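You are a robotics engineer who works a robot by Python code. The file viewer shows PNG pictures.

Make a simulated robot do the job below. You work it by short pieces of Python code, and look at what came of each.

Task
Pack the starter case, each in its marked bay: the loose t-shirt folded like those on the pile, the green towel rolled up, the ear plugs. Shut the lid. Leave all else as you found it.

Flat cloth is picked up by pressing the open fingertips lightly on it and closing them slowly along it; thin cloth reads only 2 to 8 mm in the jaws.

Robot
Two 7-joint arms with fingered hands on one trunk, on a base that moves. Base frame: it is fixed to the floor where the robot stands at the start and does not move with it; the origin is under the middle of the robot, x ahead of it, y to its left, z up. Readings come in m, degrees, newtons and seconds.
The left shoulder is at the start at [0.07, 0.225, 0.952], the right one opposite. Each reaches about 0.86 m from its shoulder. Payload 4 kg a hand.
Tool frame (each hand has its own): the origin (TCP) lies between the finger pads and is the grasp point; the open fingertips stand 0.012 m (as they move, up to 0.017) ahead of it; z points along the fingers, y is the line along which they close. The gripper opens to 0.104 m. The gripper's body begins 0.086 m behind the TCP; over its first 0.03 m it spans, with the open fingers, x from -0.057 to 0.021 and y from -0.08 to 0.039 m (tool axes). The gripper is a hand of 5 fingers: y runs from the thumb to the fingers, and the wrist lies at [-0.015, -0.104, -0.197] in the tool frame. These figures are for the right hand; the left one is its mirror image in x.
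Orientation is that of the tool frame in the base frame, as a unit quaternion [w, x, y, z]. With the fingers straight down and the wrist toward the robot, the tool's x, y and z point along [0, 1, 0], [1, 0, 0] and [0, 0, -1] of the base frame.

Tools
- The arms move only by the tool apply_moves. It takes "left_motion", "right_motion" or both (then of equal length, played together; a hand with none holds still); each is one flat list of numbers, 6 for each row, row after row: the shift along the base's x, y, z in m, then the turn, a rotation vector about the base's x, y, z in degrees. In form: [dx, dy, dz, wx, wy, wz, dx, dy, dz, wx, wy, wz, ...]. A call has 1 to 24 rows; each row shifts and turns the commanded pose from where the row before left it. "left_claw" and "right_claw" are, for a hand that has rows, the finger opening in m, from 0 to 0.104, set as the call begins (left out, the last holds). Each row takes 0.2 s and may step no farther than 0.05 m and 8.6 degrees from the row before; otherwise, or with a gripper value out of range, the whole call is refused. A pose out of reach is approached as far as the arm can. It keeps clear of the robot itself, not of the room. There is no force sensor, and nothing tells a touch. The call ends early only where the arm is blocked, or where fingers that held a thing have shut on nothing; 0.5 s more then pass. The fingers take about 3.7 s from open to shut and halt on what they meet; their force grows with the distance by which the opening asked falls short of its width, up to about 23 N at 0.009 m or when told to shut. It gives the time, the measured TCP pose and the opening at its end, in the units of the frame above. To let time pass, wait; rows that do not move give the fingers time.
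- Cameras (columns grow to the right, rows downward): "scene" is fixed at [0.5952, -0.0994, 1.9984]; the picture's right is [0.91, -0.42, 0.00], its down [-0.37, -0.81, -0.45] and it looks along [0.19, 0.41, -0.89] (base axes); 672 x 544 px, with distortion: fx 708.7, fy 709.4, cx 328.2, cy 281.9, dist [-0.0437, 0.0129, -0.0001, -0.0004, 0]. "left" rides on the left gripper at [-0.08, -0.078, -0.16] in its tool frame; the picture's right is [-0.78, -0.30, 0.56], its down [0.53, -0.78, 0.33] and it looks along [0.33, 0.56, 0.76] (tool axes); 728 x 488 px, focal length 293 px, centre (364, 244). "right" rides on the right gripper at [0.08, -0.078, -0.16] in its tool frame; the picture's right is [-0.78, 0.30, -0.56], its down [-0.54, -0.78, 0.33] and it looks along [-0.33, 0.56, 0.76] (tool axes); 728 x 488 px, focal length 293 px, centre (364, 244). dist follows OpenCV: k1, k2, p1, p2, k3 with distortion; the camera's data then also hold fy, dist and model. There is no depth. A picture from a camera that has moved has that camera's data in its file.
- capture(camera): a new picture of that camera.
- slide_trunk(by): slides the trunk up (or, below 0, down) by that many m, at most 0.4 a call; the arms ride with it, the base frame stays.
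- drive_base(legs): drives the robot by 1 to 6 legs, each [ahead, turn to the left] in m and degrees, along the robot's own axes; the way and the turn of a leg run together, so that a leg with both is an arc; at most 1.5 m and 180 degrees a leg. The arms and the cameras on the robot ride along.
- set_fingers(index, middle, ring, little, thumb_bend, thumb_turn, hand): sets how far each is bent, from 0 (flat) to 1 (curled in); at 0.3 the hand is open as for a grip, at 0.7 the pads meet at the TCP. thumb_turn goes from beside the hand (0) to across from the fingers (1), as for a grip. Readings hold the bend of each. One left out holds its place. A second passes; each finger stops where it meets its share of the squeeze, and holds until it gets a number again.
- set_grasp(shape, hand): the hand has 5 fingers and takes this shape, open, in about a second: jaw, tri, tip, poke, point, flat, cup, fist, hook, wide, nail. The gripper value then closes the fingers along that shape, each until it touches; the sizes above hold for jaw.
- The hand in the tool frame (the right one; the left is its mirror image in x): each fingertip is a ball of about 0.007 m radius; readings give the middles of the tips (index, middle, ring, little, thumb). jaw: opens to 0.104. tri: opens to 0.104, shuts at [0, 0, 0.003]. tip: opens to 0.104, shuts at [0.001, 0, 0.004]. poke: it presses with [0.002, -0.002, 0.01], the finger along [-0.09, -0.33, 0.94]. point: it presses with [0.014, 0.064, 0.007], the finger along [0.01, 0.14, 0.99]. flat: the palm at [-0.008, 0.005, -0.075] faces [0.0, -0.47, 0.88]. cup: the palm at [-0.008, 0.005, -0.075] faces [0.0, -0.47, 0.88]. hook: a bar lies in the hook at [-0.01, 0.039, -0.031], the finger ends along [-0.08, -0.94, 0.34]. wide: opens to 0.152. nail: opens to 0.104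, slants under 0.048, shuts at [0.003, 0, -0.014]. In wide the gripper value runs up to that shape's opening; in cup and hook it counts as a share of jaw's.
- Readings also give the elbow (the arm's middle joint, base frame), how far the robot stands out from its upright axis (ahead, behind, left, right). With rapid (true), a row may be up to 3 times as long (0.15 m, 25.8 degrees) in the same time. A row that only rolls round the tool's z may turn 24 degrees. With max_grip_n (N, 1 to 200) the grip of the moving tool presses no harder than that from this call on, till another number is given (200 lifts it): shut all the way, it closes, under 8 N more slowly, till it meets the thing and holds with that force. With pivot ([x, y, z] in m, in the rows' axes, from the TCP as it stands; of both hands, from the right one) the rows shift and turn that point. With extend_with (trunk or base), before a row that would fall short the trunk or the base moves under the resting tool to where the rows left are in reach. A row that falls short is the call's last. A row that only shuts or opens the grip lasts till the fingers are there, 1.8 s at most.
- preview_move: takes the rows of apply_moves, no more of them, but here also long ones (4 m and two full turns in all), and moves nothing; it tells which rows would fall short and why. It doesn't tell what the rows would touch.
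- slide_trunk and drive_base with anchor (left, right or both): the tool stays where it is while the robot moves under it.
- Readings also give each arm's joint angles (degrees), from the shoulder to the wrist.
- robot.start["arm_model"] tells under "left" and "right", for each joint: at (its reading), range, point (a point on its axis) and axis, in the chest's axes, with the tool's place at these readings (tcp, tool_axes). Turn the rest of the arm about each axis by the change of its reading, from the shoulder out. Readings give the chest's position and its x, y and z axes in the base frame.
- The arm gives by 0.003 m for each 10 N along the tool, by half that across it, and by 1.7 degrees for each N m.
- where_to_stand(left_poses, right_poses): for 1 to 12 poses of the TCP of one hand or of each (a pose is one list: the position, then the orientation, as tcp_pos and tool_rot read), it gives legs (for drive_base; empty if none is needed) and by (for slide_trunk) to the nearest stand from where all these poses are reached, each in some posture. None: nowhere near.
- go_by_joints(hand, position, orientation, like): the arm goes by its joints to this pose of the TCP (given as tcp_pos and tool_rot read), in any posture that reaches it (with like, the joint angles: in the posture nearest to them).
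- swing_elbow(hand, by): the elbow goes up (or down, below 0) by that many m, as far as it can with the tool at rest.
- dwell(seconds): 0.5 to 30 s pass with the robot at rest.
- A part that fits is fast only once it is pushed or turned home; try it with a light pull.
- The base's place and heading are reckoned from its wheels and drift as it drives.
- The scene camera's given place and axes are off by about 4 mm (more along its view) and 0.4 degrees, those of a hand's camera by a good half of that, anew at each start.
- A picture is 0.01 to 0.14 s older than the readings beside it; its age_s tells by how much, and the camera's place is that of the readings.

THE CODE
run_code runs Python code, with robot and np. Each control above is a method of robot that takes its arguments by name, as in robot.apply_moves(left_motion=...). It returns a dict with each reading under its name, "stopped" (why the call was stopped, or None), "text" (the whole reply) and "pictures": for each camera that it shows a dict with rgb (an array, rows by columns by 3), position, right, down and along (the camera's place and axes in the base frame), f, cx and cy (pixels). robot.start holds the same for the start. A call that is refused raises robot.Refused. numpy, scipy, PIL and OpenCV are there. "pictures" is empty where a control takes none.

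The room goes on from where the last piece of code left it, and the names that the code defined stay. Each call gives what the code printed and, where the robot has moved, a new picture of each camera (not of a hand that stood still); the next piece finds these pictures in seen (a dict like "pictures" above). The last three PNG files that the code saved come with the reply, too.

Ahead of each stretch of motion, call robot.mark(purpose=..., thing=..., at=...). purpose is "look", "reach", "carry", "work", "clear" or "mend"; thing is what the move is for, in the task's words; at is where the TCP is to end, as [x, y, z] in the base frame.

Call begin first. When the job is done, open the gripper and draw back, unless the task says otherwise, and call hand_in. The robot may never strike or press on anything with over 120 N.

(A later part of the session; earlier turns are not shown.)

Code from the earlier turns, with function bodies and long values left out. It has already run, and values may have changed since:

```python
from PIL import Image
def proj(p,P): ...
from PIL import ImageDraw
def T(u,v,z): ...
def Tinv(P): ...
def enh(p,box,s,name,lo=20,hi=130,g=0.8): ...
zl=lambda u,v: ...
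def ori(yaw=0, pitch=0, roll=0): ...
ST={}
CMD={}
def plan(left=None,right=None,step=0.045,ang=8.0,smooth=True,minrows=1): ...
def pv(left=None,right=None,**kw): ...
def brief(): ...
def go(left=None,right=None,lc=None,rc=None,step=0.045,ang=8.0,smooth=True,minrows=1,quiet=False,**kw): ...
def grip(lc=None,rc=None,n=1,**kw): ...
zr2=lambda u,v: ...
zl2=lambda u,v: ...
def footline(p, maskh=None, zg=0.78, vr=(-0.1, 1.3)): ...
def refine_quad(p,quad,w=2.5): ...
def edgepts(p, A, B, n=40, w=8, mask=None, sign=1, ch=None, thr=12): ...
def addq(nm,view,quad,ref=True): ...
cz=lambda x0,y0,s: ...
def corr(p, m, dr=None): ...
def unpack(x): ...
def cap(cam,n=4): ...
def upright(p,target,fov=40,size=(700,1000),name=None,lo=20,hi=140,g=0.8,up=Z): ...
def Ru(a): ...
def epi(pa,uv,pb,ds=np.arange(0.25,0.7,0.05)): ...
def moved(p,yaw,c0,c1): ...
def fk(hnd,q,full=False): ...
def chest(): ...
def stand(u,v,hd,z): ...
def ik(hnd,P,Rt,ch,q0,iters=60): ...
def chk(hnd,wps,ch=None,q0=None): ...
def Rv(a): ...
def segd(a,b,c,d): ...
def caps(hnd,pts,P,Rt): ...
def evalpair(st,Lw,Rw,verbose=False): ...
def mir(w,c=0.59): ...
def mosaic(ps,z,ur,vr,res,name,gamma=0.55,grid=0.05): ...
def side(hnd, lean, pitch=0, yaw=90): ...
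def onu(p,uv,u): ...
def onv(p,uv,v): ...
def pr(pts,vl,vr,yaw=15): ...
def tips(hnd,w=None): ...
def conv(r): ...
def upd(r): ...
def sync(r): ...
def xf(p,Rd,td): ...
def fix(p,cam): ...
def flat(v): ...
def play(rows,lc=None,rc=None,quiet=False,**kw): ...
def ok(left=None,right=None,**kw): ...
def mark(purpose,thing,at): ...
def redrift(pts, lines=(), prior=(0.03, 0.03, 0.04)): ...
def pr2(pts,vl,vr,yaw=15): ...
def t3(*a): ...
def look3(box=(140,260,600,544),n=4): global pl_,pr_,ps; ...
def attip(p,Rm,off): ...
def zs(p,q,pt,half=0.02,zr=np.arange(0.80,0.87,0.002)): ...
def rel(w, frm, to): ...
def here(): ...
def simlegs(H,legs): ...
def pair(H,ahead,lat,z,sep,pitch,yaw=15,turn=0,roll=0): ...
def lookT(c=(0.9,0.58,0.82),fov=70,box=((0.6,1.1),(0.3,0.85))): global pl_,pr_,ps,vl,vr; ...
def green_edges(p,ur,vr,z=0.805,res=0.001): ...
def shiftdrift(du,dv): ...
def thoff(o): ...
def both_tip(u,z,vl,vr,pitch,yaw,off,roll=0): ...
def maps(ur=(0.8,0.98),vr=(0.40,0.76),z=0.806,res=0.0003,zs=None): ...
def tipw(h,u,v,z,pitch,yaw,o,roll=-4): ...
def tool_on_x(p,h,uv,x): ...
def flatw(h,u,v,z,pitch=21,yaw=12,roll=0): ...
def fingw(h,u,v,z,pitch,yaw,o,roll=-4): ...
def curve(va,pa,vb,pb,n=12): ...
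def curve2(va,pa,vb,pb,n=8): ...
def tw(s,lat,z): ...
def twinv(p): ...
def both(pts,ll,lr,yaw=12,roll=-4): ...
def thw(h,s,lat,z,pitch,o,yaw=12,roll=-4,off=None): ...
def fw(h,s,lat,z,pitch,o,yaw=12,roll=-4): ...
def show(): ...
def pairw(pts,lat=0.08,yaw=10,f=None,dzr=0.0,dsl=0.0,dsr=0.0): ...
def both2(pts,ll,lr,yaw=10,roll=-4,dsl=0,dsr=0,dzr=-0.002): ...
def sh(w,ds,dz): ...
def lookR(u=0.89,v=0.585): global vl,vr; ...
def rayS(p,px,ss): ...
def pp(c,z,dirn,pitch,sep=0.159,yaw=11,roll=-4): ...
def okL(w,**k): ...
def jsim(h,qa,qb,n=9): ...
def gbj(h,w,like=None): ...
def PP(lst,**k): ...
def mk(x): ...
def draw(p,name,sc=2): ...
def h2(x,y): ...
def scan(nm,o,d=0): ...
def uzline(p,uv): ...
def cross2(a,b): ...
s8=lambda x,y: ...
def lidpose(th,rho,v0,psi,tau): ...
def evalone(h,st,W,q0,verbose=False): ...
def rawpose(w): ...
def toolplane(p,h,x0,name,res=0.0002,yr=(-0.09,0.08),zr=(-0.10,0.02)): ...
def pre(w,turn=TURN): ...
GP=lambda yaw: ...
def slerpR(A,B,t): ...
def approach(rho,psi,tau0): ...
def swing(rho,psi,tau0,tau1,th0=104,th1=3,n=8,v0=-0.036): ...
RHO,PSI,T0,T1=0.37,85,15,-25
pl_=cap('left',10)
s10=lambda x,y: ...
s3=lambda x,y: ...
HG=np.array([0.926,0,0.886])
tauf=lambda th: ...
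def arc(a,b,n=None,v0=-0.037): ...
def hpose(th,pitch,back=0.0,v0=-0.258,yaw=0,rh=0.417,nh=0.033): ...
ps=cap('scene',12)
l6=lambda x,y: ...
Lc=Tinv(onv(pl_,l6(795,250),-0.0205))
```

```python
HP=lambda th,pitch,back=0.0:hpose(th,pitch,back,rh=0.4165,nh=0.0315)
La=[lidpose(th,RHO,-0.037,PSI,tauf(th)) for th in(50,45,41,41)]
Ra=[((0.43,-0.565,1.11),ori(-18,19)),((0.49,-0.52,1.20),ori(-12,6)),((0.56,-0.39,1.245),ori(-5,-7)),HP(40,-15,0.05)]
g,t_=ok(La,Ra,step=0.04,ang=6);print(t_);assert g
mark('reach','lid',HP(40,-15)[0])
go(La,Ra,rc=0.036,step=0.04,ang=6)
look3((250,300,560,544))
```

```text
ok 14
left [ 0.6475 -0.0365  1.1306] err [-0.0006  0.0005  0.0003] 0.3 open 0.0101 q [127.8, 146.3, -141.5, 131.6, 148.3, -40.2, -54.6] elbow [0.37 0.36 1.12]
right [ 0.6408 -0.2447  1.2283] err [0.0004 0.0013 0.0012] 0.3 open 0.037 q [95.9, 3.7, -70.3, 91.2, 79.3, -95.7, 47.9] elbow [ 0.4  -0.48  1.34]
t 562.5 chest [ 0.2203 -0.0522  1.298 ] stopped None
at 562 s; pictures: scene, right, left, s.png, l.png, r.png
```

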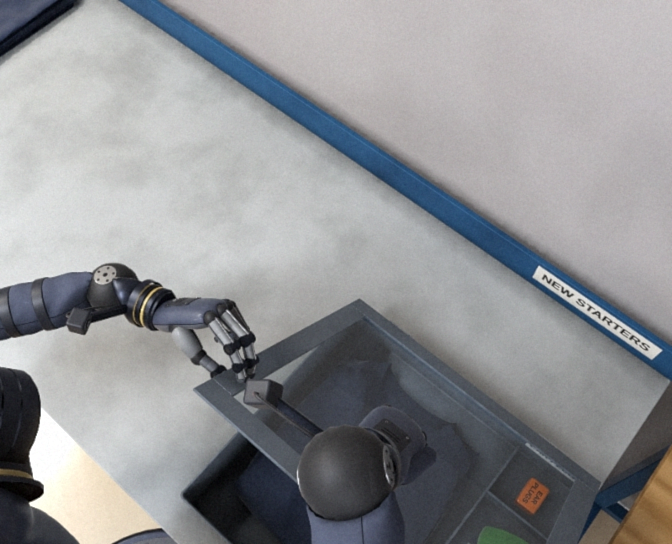

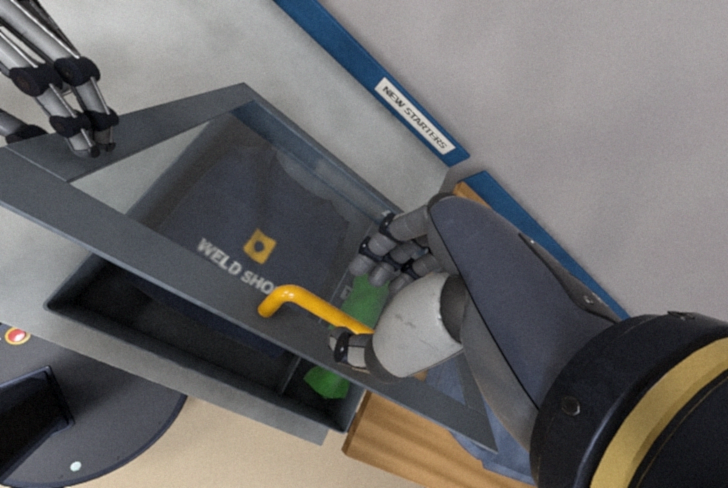

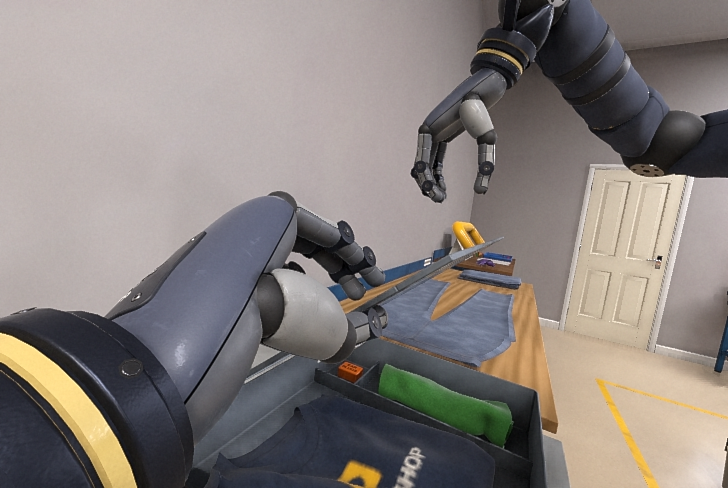

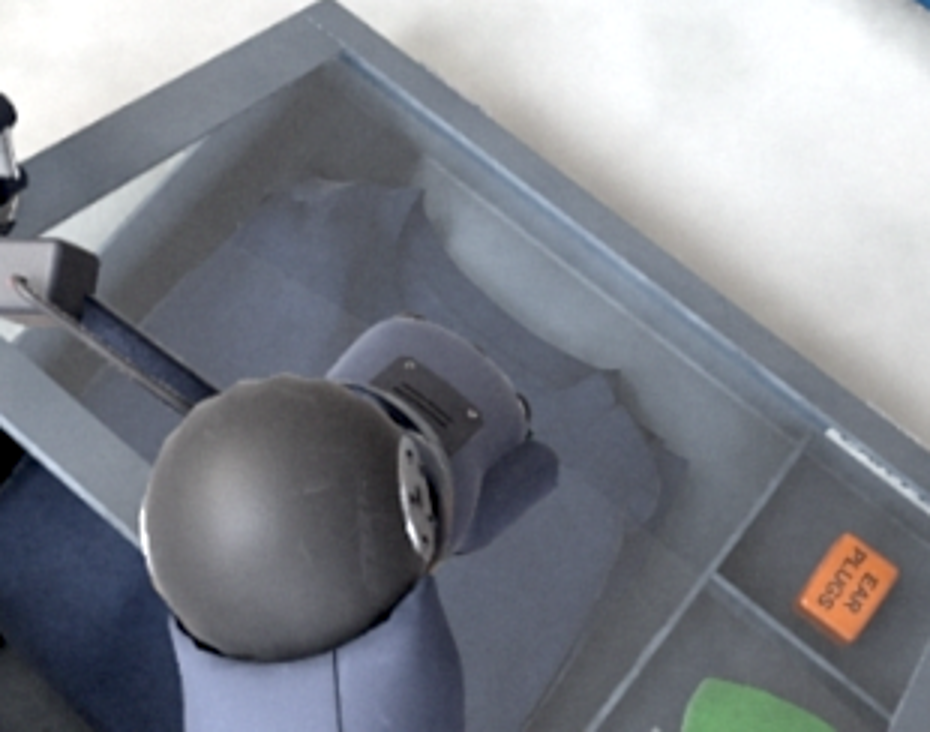

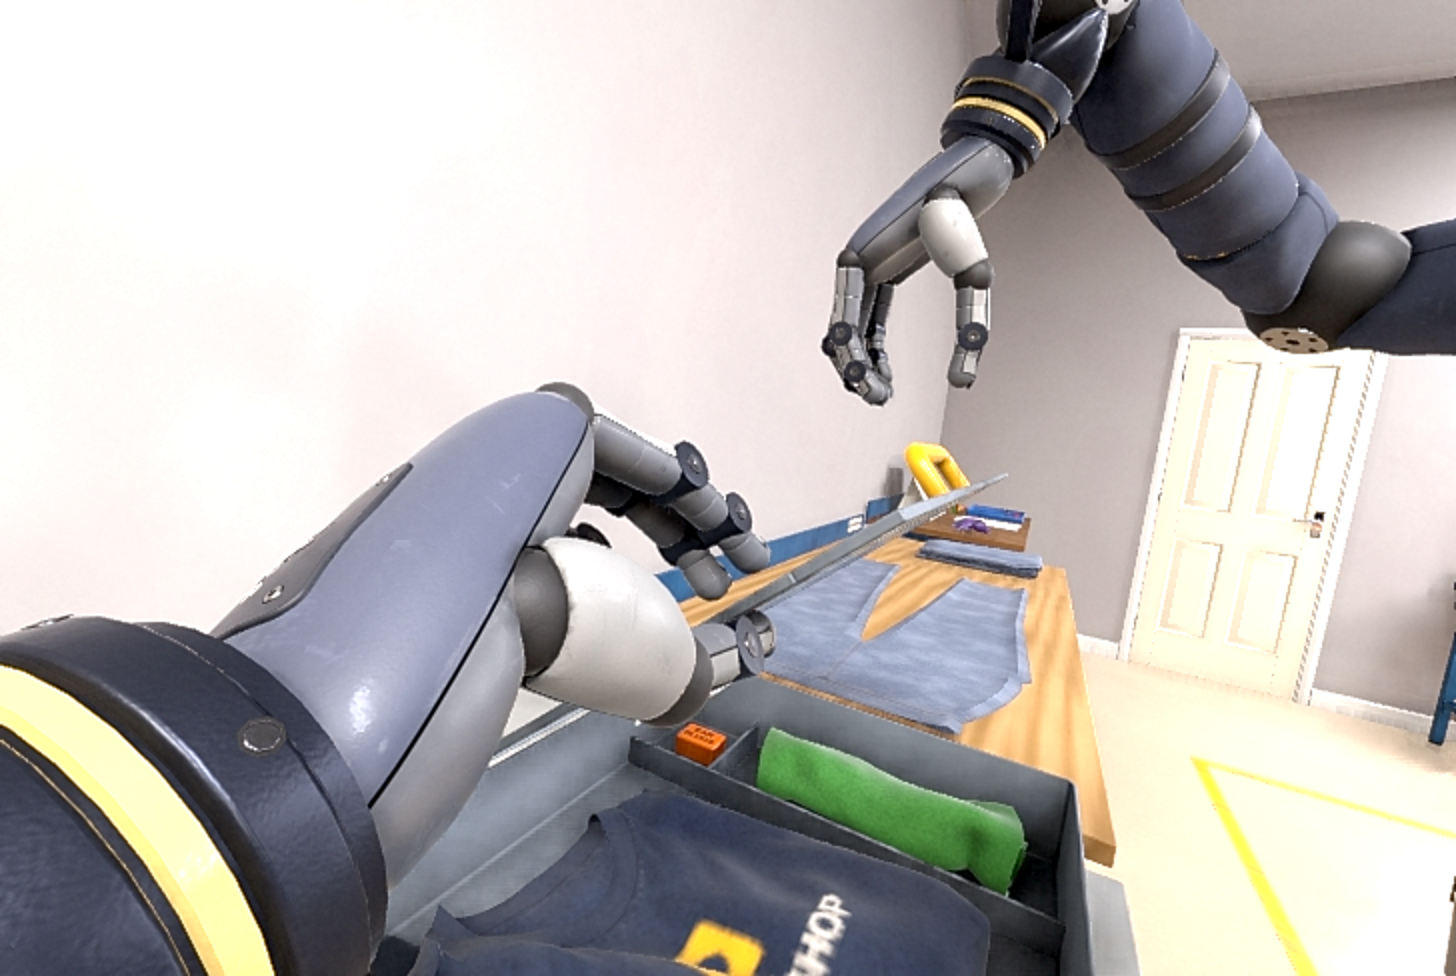

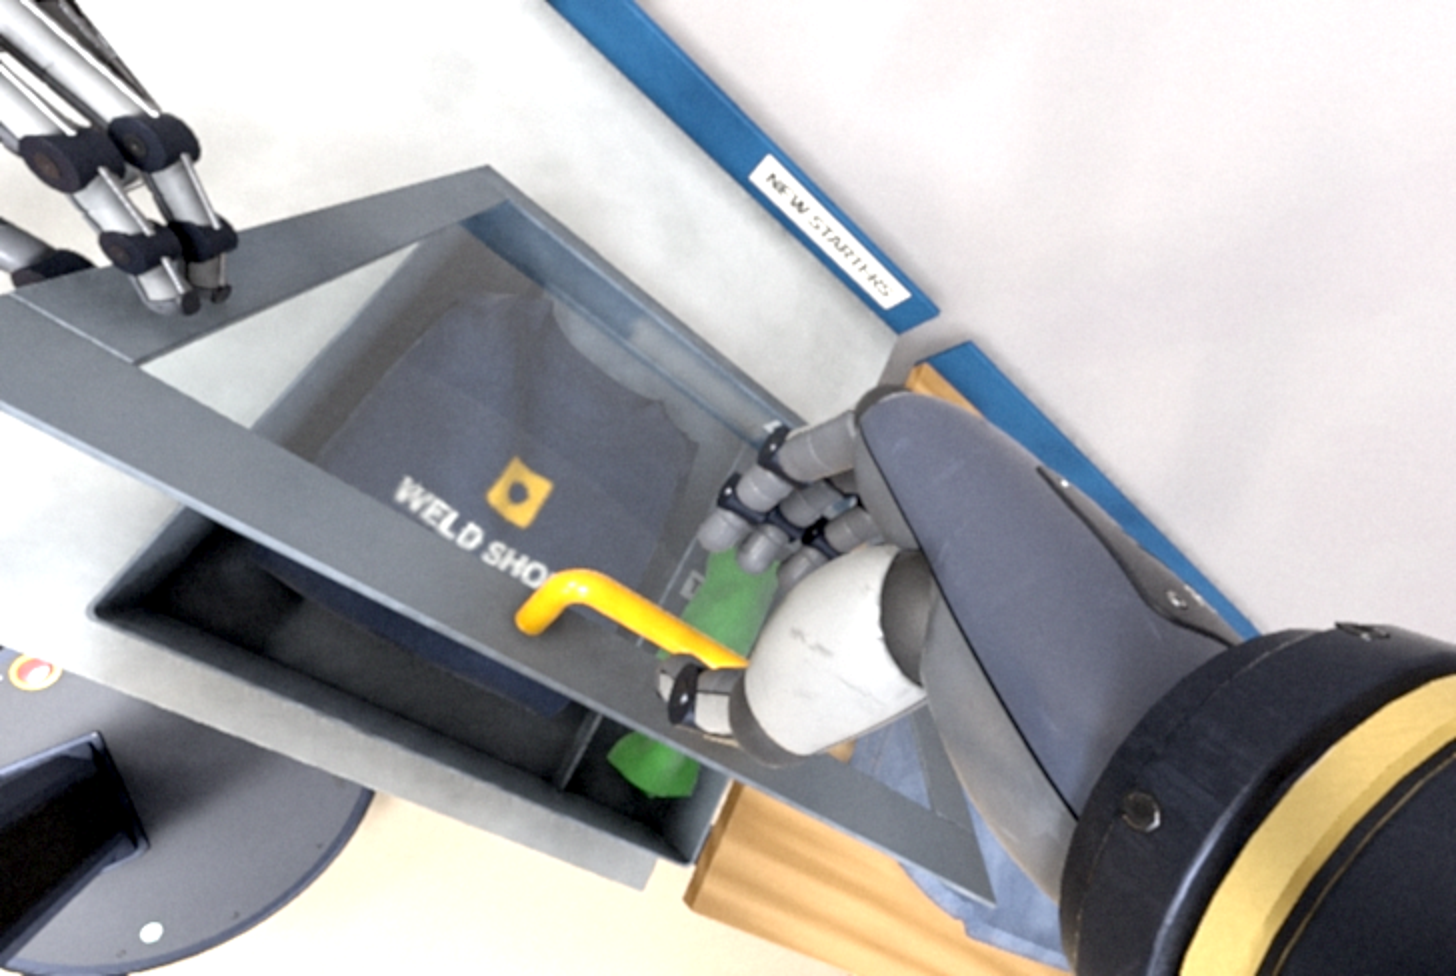

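```python
pl_=cap('left',8);pr_=cap('right',8)
Bp=Tinv(T(*HP(40,-15)[0])+HP(40,-15)[1]@np.array([-0.012,0,0.001]));print('model bar',Bp)
def dots(p,box,sc,P,name):
    im=Image.fromarray(p['rgb']).crop(box).resize(((box[2]-box[0])*sc,(box[3]-box[1])*sc),Image.BICUBIC);d=ImageDraw.Draw(im)
    for x,y in (proj(p,np.array([T(*a) for a in P]))+.5-box[:2])*sc: d.ellipse([x-3,y-3,x+3,y+3],fill=(255,0,0))
    im.save(name)
P=[(Bp[0],v,Bp[2]) for v in np.linspace(-0.208,-0.308,6)]+list(tips('right'))
dots(pl_,(400,160,520,270),8,P,'l.png');dots(pr_,(240,230,440,400),5,P,'r.png')
```

```text
model bar [ 0.6272 -0.258   1.1779]
at 562 s; pictures: l.png, r.png
```

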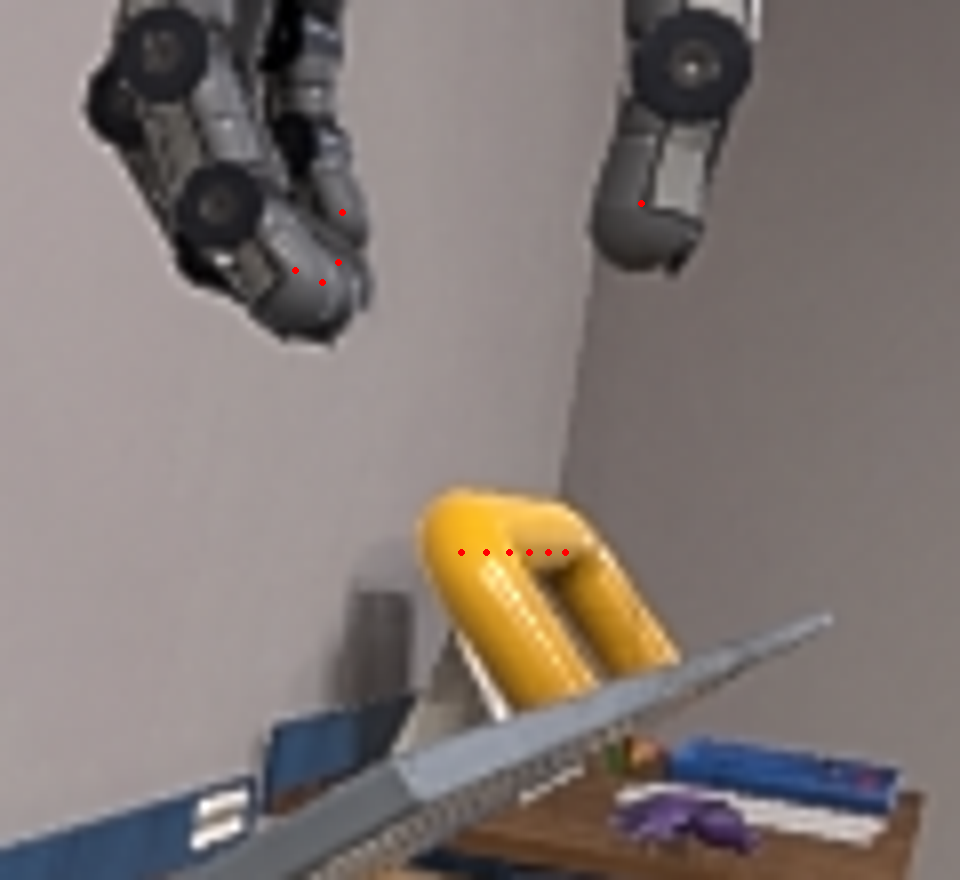

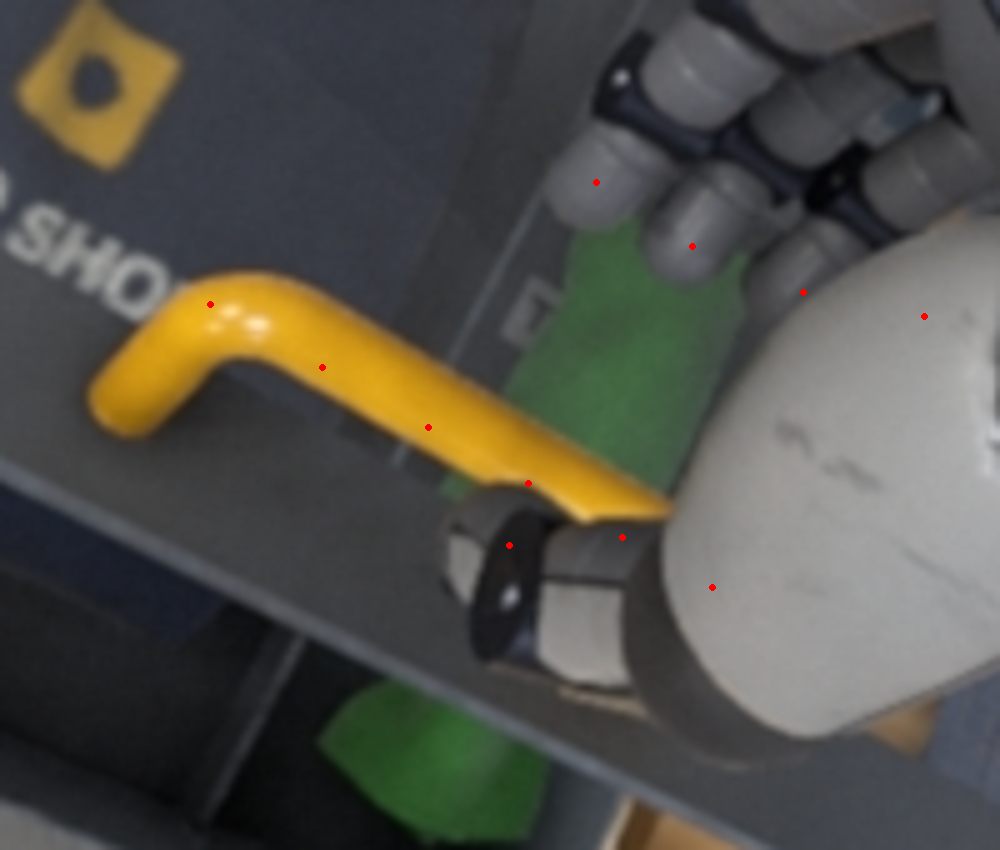

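```python
HGL=HG.copy();HG=HGL+[0,0,0.002]
B0=np.array([0.629,-0.258,1.183]);d=B0-HG;RB=np.hypot(d[0],d[2]);AB=np.degrees(np.arctan2(d[2],-d[0]));print(RB,AB,'closed at',np.degrees(np.arctan2(0.0315,0.4165)))
def BP(a,pitch,rb=None,dz=0):
    rb=rb or RB;t=np.radians(a);return attip(HG+[-rb*np.cos(t),-0.258,rb*np.sin(t)+dz],ori(0,pitch,0),[-0.010,0,-0.002])
go(None,[BP(AB,-15)],rc=0.03,step=0.012)
go(None,[BP(AB,-15)],rc=0.0,minrows=4,max_grip_n=18)
print(ST['right_fingertips'],ST['left_fingertips'])
pl_=cap('left',4);pr_=cap('right',4);enh(pl_,(330,180,530,350),6,'l.png',10,220);enh(pr_,(240,200,480,400),4,'r.png',10,220)
```

```text
0.4186096033298807 44.80643391373676 closed at 4.32506043473846
left [ 0.6475 -0.0363  1.1305] err [-0.0006  0.0007  0.0002] 0.3 open 0.0099 q [127.8, 146.4, -141.5, 131.6, 148.3, -40.2, -54.7] elbow [0.37 0.36 1.12]
right [ 0.6296 -0.2474  1.1824] err [0.0012 0.0006 0.0013] 0.3 open 0.0292 q [91.1, 6.4, -73.2, 97.2, 75.5, -93.2, 50.4] elbow [ 0.39 -0.49  1.31]
t 564.3 chest [ 0.2204 -0.0521  1.298 ] stopped None
left [ 0.6476 -0.0364  1.1304] err [-0.0004  0.0006  0.0001] 0.3 open 0.011 q [127.8, 146.3, -141.5, 131.6, 148.3, -40.2, -54.6] elbow [0.37 0.36 1.12]
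right [ 0.6293 -0.2481  1.1821] err [ 0.0008 -0.0001  0.001 ] 0.5 open 0.0053 q [91.0, 6.6, -73.2, 97.4, 75.6, -93.1, 50.2] elbow [ 0.39 -0.49  1.31]
t 566.8 chest [ 0.2206 -0.0522  1.298 ] stopped None
[[0.0052, 0.0101, 0.0042], [-0.0108, 0.01, 0.0035], [-0.0276, 0.0097, 0.0004], [-0.0435, 0.0075, -0.0117], [-0.0007, -0.0098, 0.0026]] [[-0.0086, 0.0128, 0.0041], [0.0091, 0.0122, 0.0039], [0.0241, -0.0069, -0.0557], [0.0357, -0.009, -0.0614], [0.0005, -0.0133, 0.0022]]
at 567 s; pictures: scene, right, l.png, r.png
```

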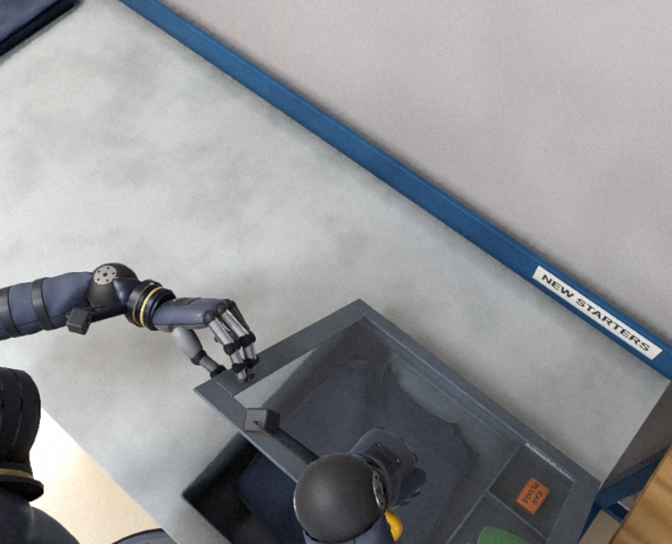

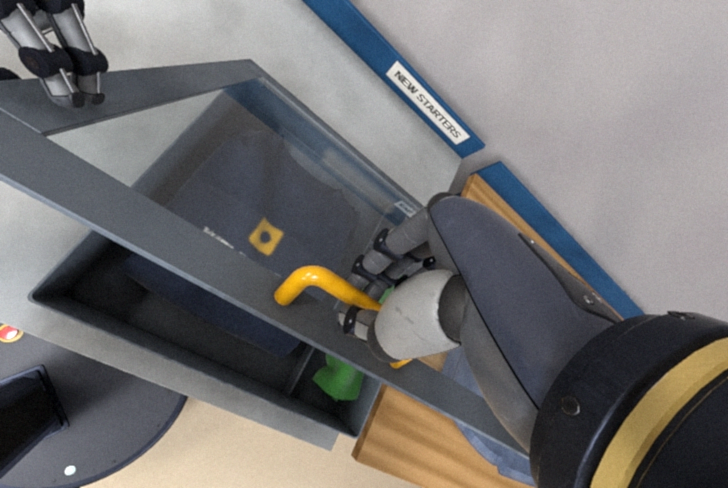

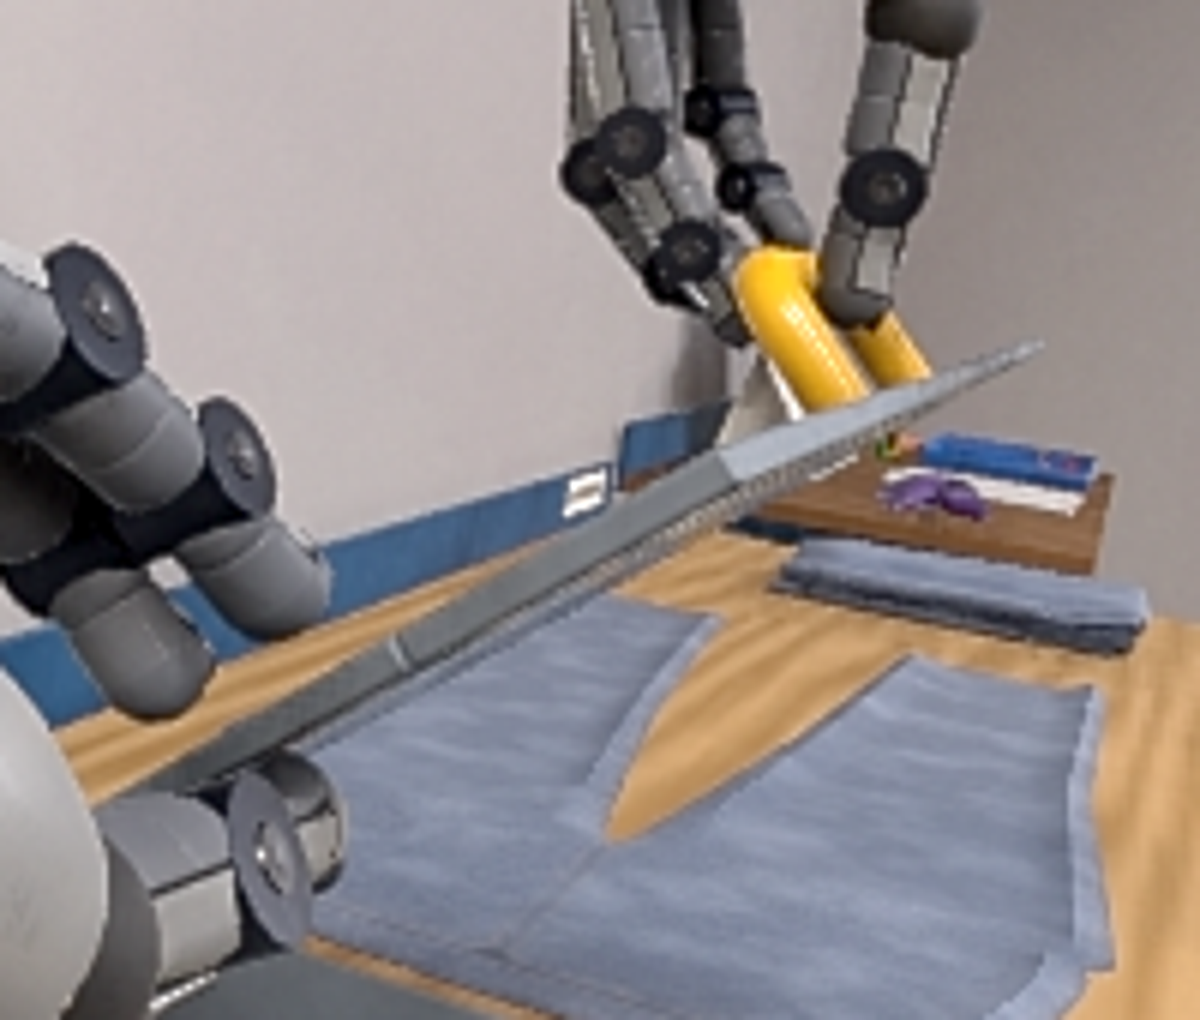

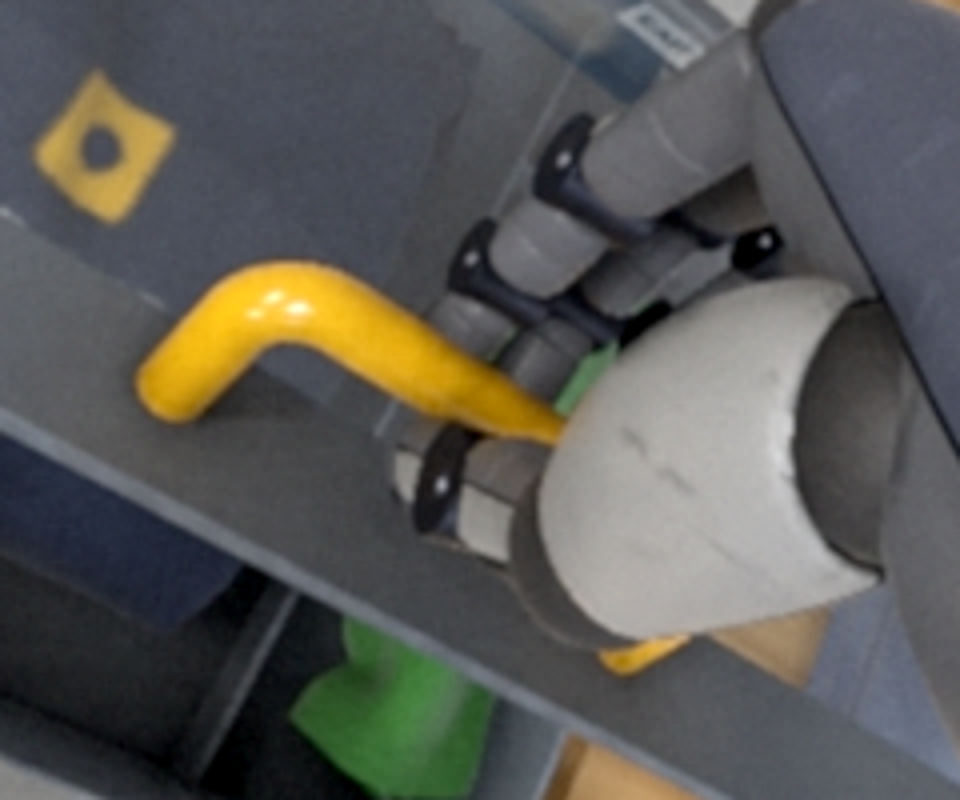

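```python
pL=Tinv(CMD['left'][0]);RL=CMD['left'][1]
for nm,W in(('a',[(tuple(pL+[0,0.035,0]),RL),(tuple(pL+[0.03,0.09,0.03]),RL)]),('b',[(tuple(pL+[0.01,0.035,-0.009]),RL),(tuple(pL+[0.06,0.09,0.0]),RL)])):
    print(nm,ok(W,None,step=0.015));evalone('left',here(),W,ST['left_joint angles'],True)
pf=lambda a:np.interp(a,[4.3,AB],[17,-15])
Rarc=lambda a0,a1,n=10:[BP(a,pf(a)) for a in np.linspace(a0,a1,n)[1:]]
print(ok(None,Rarc(AB,3.5),step=0.02));print(evalone('right',here(),Rarc(AB,3.5,6),ST['right_joint angles'],True)[:3])
```

```text
a (True, 'ok 8')
[ 125.  144. -136.  129.  151.  -48.  -55.] 0.01 4.6 elbow [0.38 0.37 1.14] wrist [0.65 0.21 1.13]
[ 128.  144. -125.  122.  151.  -58.  -45.] 0.013 4.4 elbow [0.38 0.37 1.13] wrist [0.68 0.27 1.16]
b (True, 'ok 8')
[ 128.  144. -138.  126.  150.  -48.  -55.] 0.008 4.1 elbow [0.38 0.37 1.13] wrist [0.65 0.21 1.12]
[ 135.  144. -130.  114.  149.  -60.  -47.] 0.006 2.1 elbow [0.4  0.35 1.11] wrist [0.7  0.27 1.13]
(True, 'ok 16')
[ 90.  15. -81. 115.  68. -85.  61.] 0.0 0.0 elbow [ 0.35 -0.52  1.3 ] wrist [ 0.52 -0.26  1.35]
[ 86.  21. -89. 127.  54. -80.  71.] 0.0 0.0 elbow [ 0.33 -0.54  1.27] wrist [ 0.46 -0.26  1.29]
[ 77.  25. -97. 134.  33. -78.  77.] 0.0 0.0 elbow [ 0.3  -0.55  1.23] wrist [ 0.41 -0.26  1.22]
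[  64.   30. -103.  135.    9.  -75.   78.] 0.0 0.0 elbow [ 0.26 -0.55  1.16] wrist [ 0.38 -0.26  1.14]
[  50.   33. -105.  129.  -12.  -67.   79.] 0.0 0.0 elbow [ 0.21 -0.54  1.11] wrist [ 0.35 -0.26  1.07]
(np.float64(0.0), 9, np.float64(1.11))
at 567 s; pictures: scene
```

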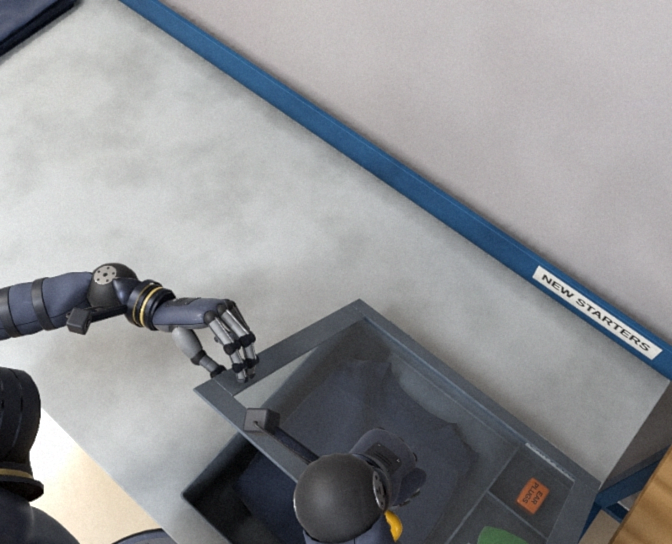

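```python
Wl=[(tuple(pL+[0.01,0.04,-0.009]),RL),(tuple(pL+[0.06,0.11,0.0]),RL)]
g,t_=ok(Wl,None,step=0.015);assert g,t_
mark('clear','lid',Wl[-1][0])
grip(lc=0.028,n=1,quiet=True)
go(Wl,None,lc=0.05,step=0.018)
mark('work','lid',BP(4.3,17)[0])
go(None,Rarc(AB,7.0),step=0.02,ang=4)
look3((160,300,560,544));print(ST['right_fingertips'])
```

```text
left [0.7075 0.0737 1.1313] err [-0.0005  0.0007  0.001 ] 0.4 open 0.0474 q [126.1, 142.3, -128.6, 111.7, 158.5, -60.0, -55.5] elbow [0.39 0.37 1.14]
right [ 0.6287 -0.2482  1.1815] err [ 0.0002 -0.0002  0.0004] 0.5 open 0.0046 q [90.8, 6.7, -73.3, 97.6, 75.4, -93.0, 50.3] elbow [ 0.39 -0.49  1.31]
t 570.1 chest [ 0.2205 -0.0522  1.2994] stopped None
left [0.7077 0.0733 1.1306] err [-0.0003  0.0003  0.0003] 0.4 open 0.0474 q [126.1, 142.3, -128.7, 111.7, 158.5, -59.9, -55.6] elbow [0.39 0.37 1.14]
right [ 0.5125 -0.2477  0.9368] err [ 0.0015  0.0003 -0.0003] 0.2 open 0.0039 q [54.8, 32.0, -104.2, 131.8, -4.3, -70.3, 77.1] elbow [ 0.23 -0.54  1.13]
t 573.5 chest [ 0.221  -0.0523  1.2993] stopped None
[[0.0063, 0.0096, 0.0041], [-0.0119, 0.0101, 0.0033], [-0.0269, 0.0101, -0.0001], [-0.0435, 0.0075, -0.0117], [0.0005, -0.0117, 0.0034]]
at 573 s; pictures: scene, right, left, s.png, l.png, r.png
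```

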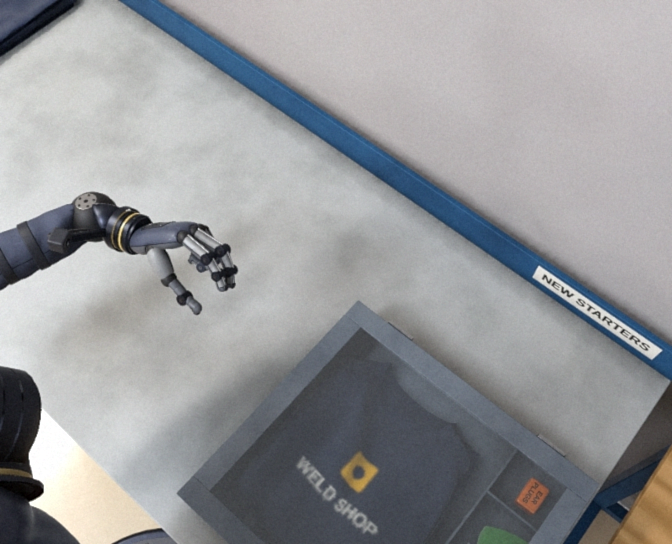

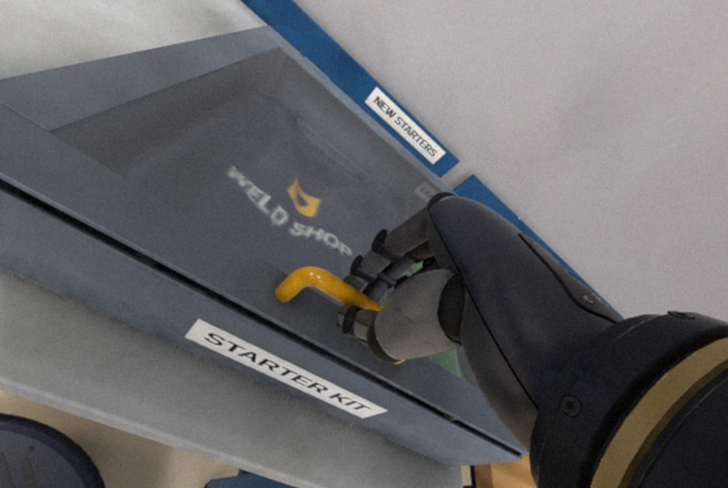

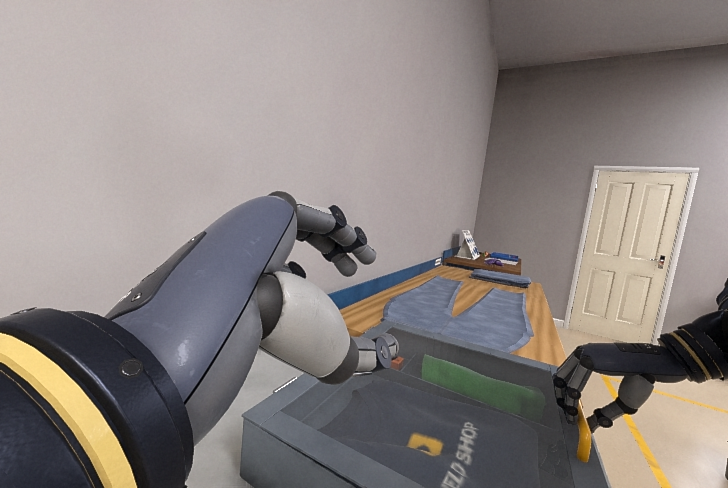

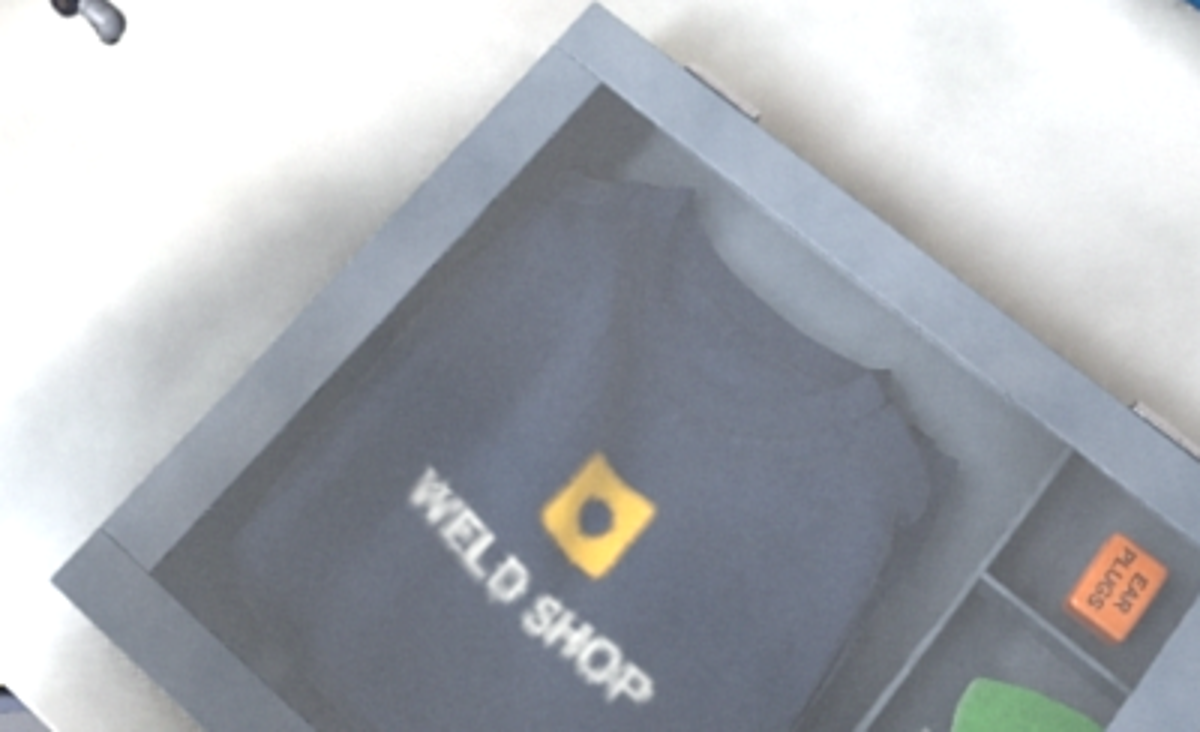

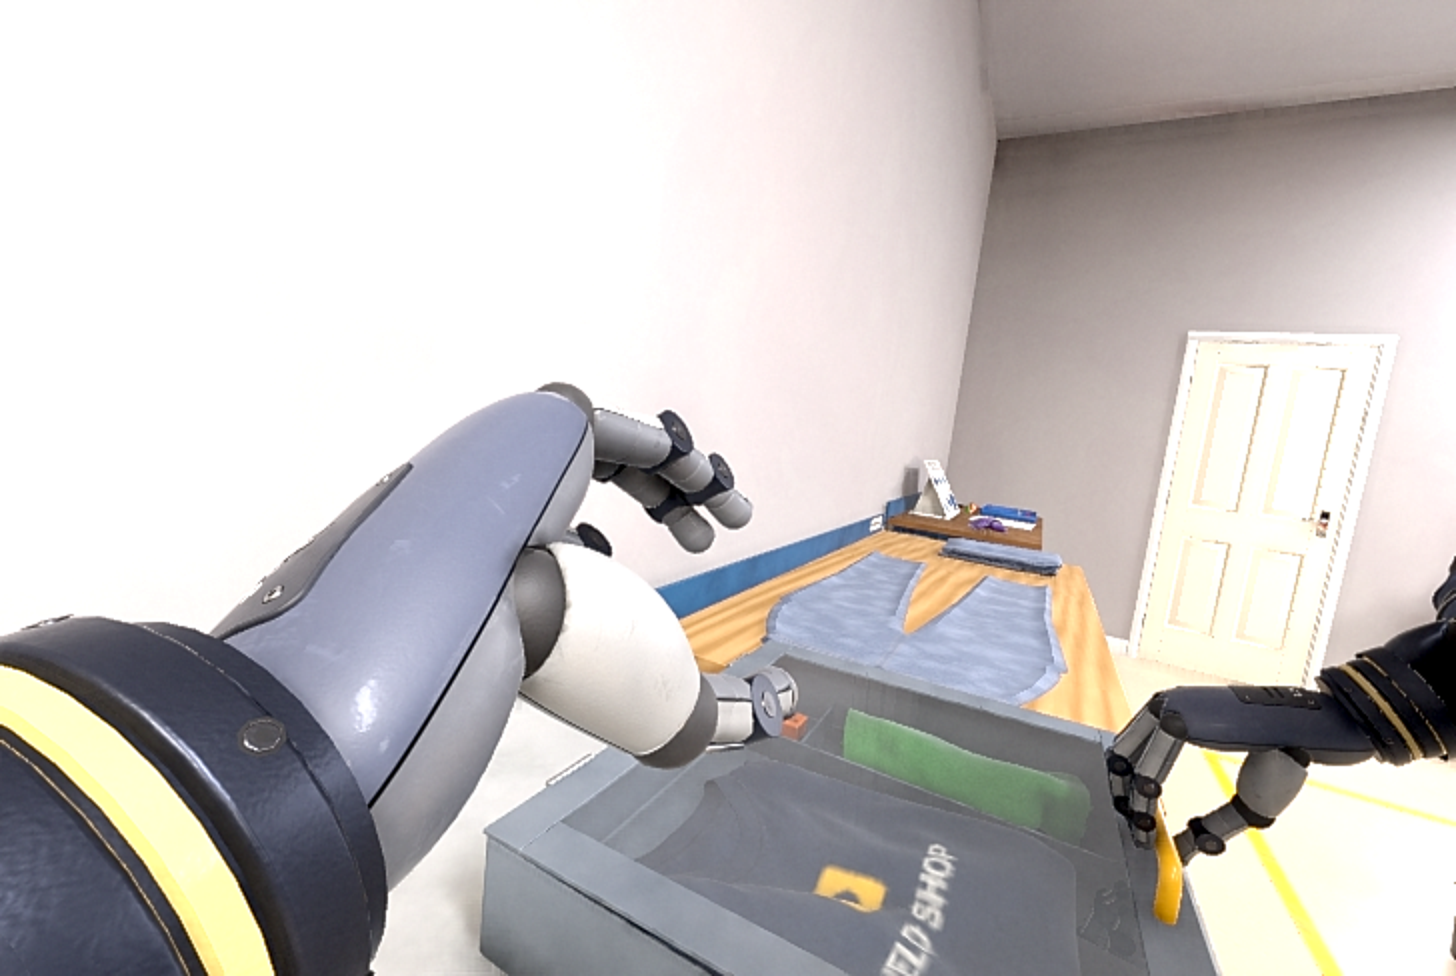

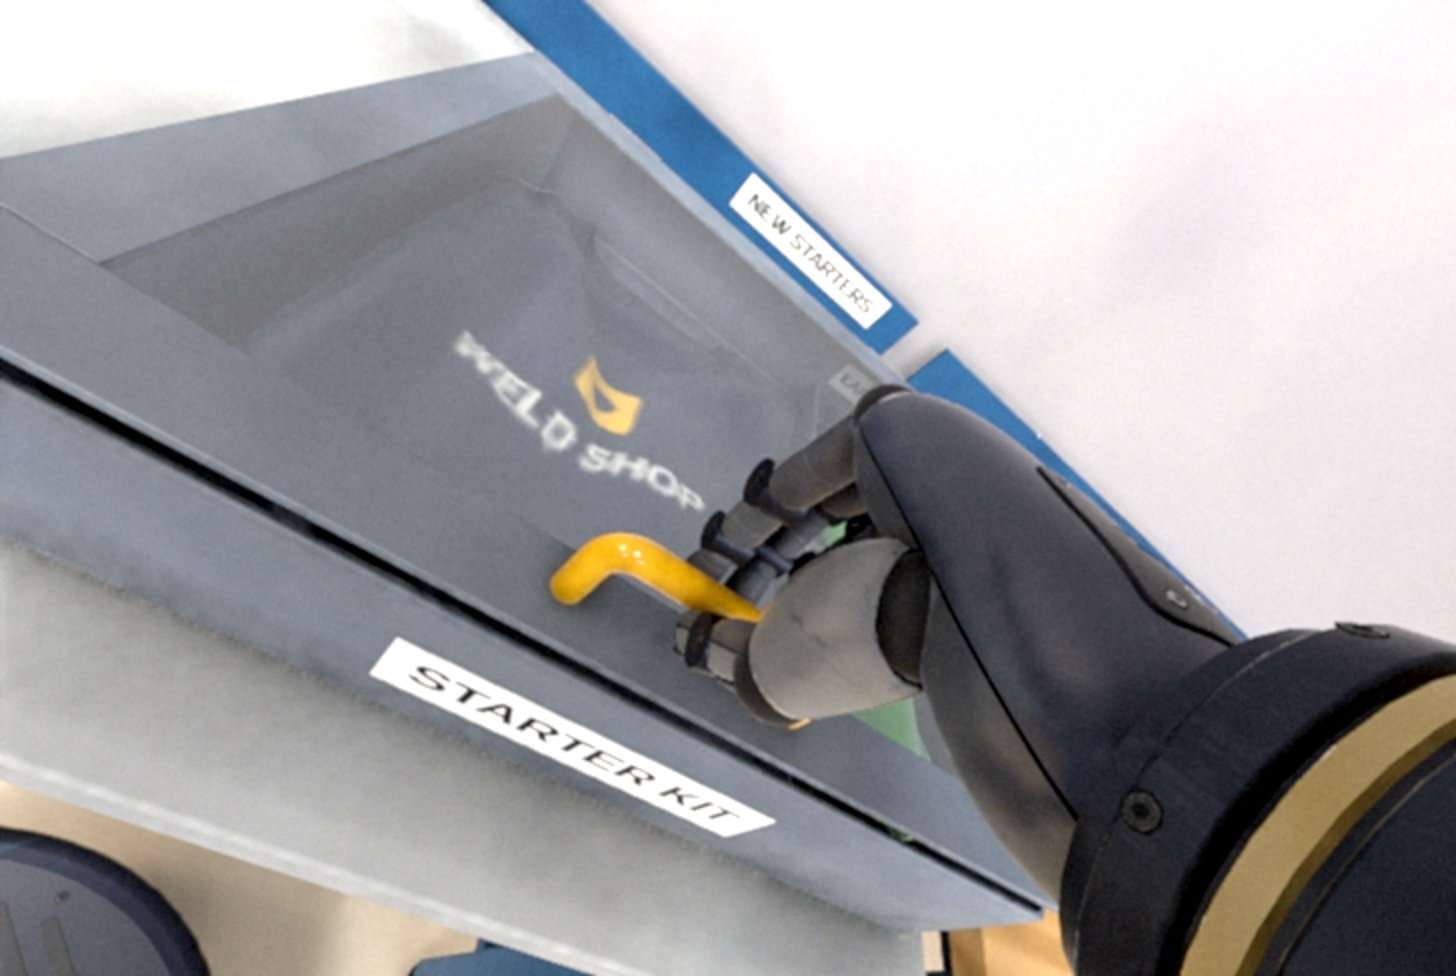

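```python
go(None,[BP(5.2,16.5),BP(3.7,17)],step=0.005)
print(ST['right_fingertips'])
pr_=cap('right',8);enh(pr_,(0,150,560,488),2.5 if False else 2,'r.png',10,170);pl_=cap('left',8);enh(pl_,(230,380,430,488),6,'l.png',10,170)
```

```text
left [0.7073 0.0737 1.1306] err [-0.0008  0.0007  0.0003] 0.4 open 0.0474 q [126.1, 142.4, -128.7, 111.7, 158.5, -59.9, -55.6] elbow [0.39 0.37 1.14]
right [ 0.5112 -0.2475  0.9192] err [0.0023 0.0005 0.0061] 0.7 open 0.0053 q [52.3, 32.6, -106.3, 129.5, -11.4, -67.8, 79.1] elbow [ 0.22 -0.54  1.12]
t 574.9 chest [ 0.2204 -0.0518  1.2992] stopped None
[[0.0068, 0.0068, 0.0031], [-0.011, 0.0079, 0.0022], [-0.0278, 0.0097, -0.0001], [-0.042, 0.0078, -0.0122], [0.0005, -0.0075, 0.0019]]
at 575 s; pictures: scene, right, r.png, l.png
```

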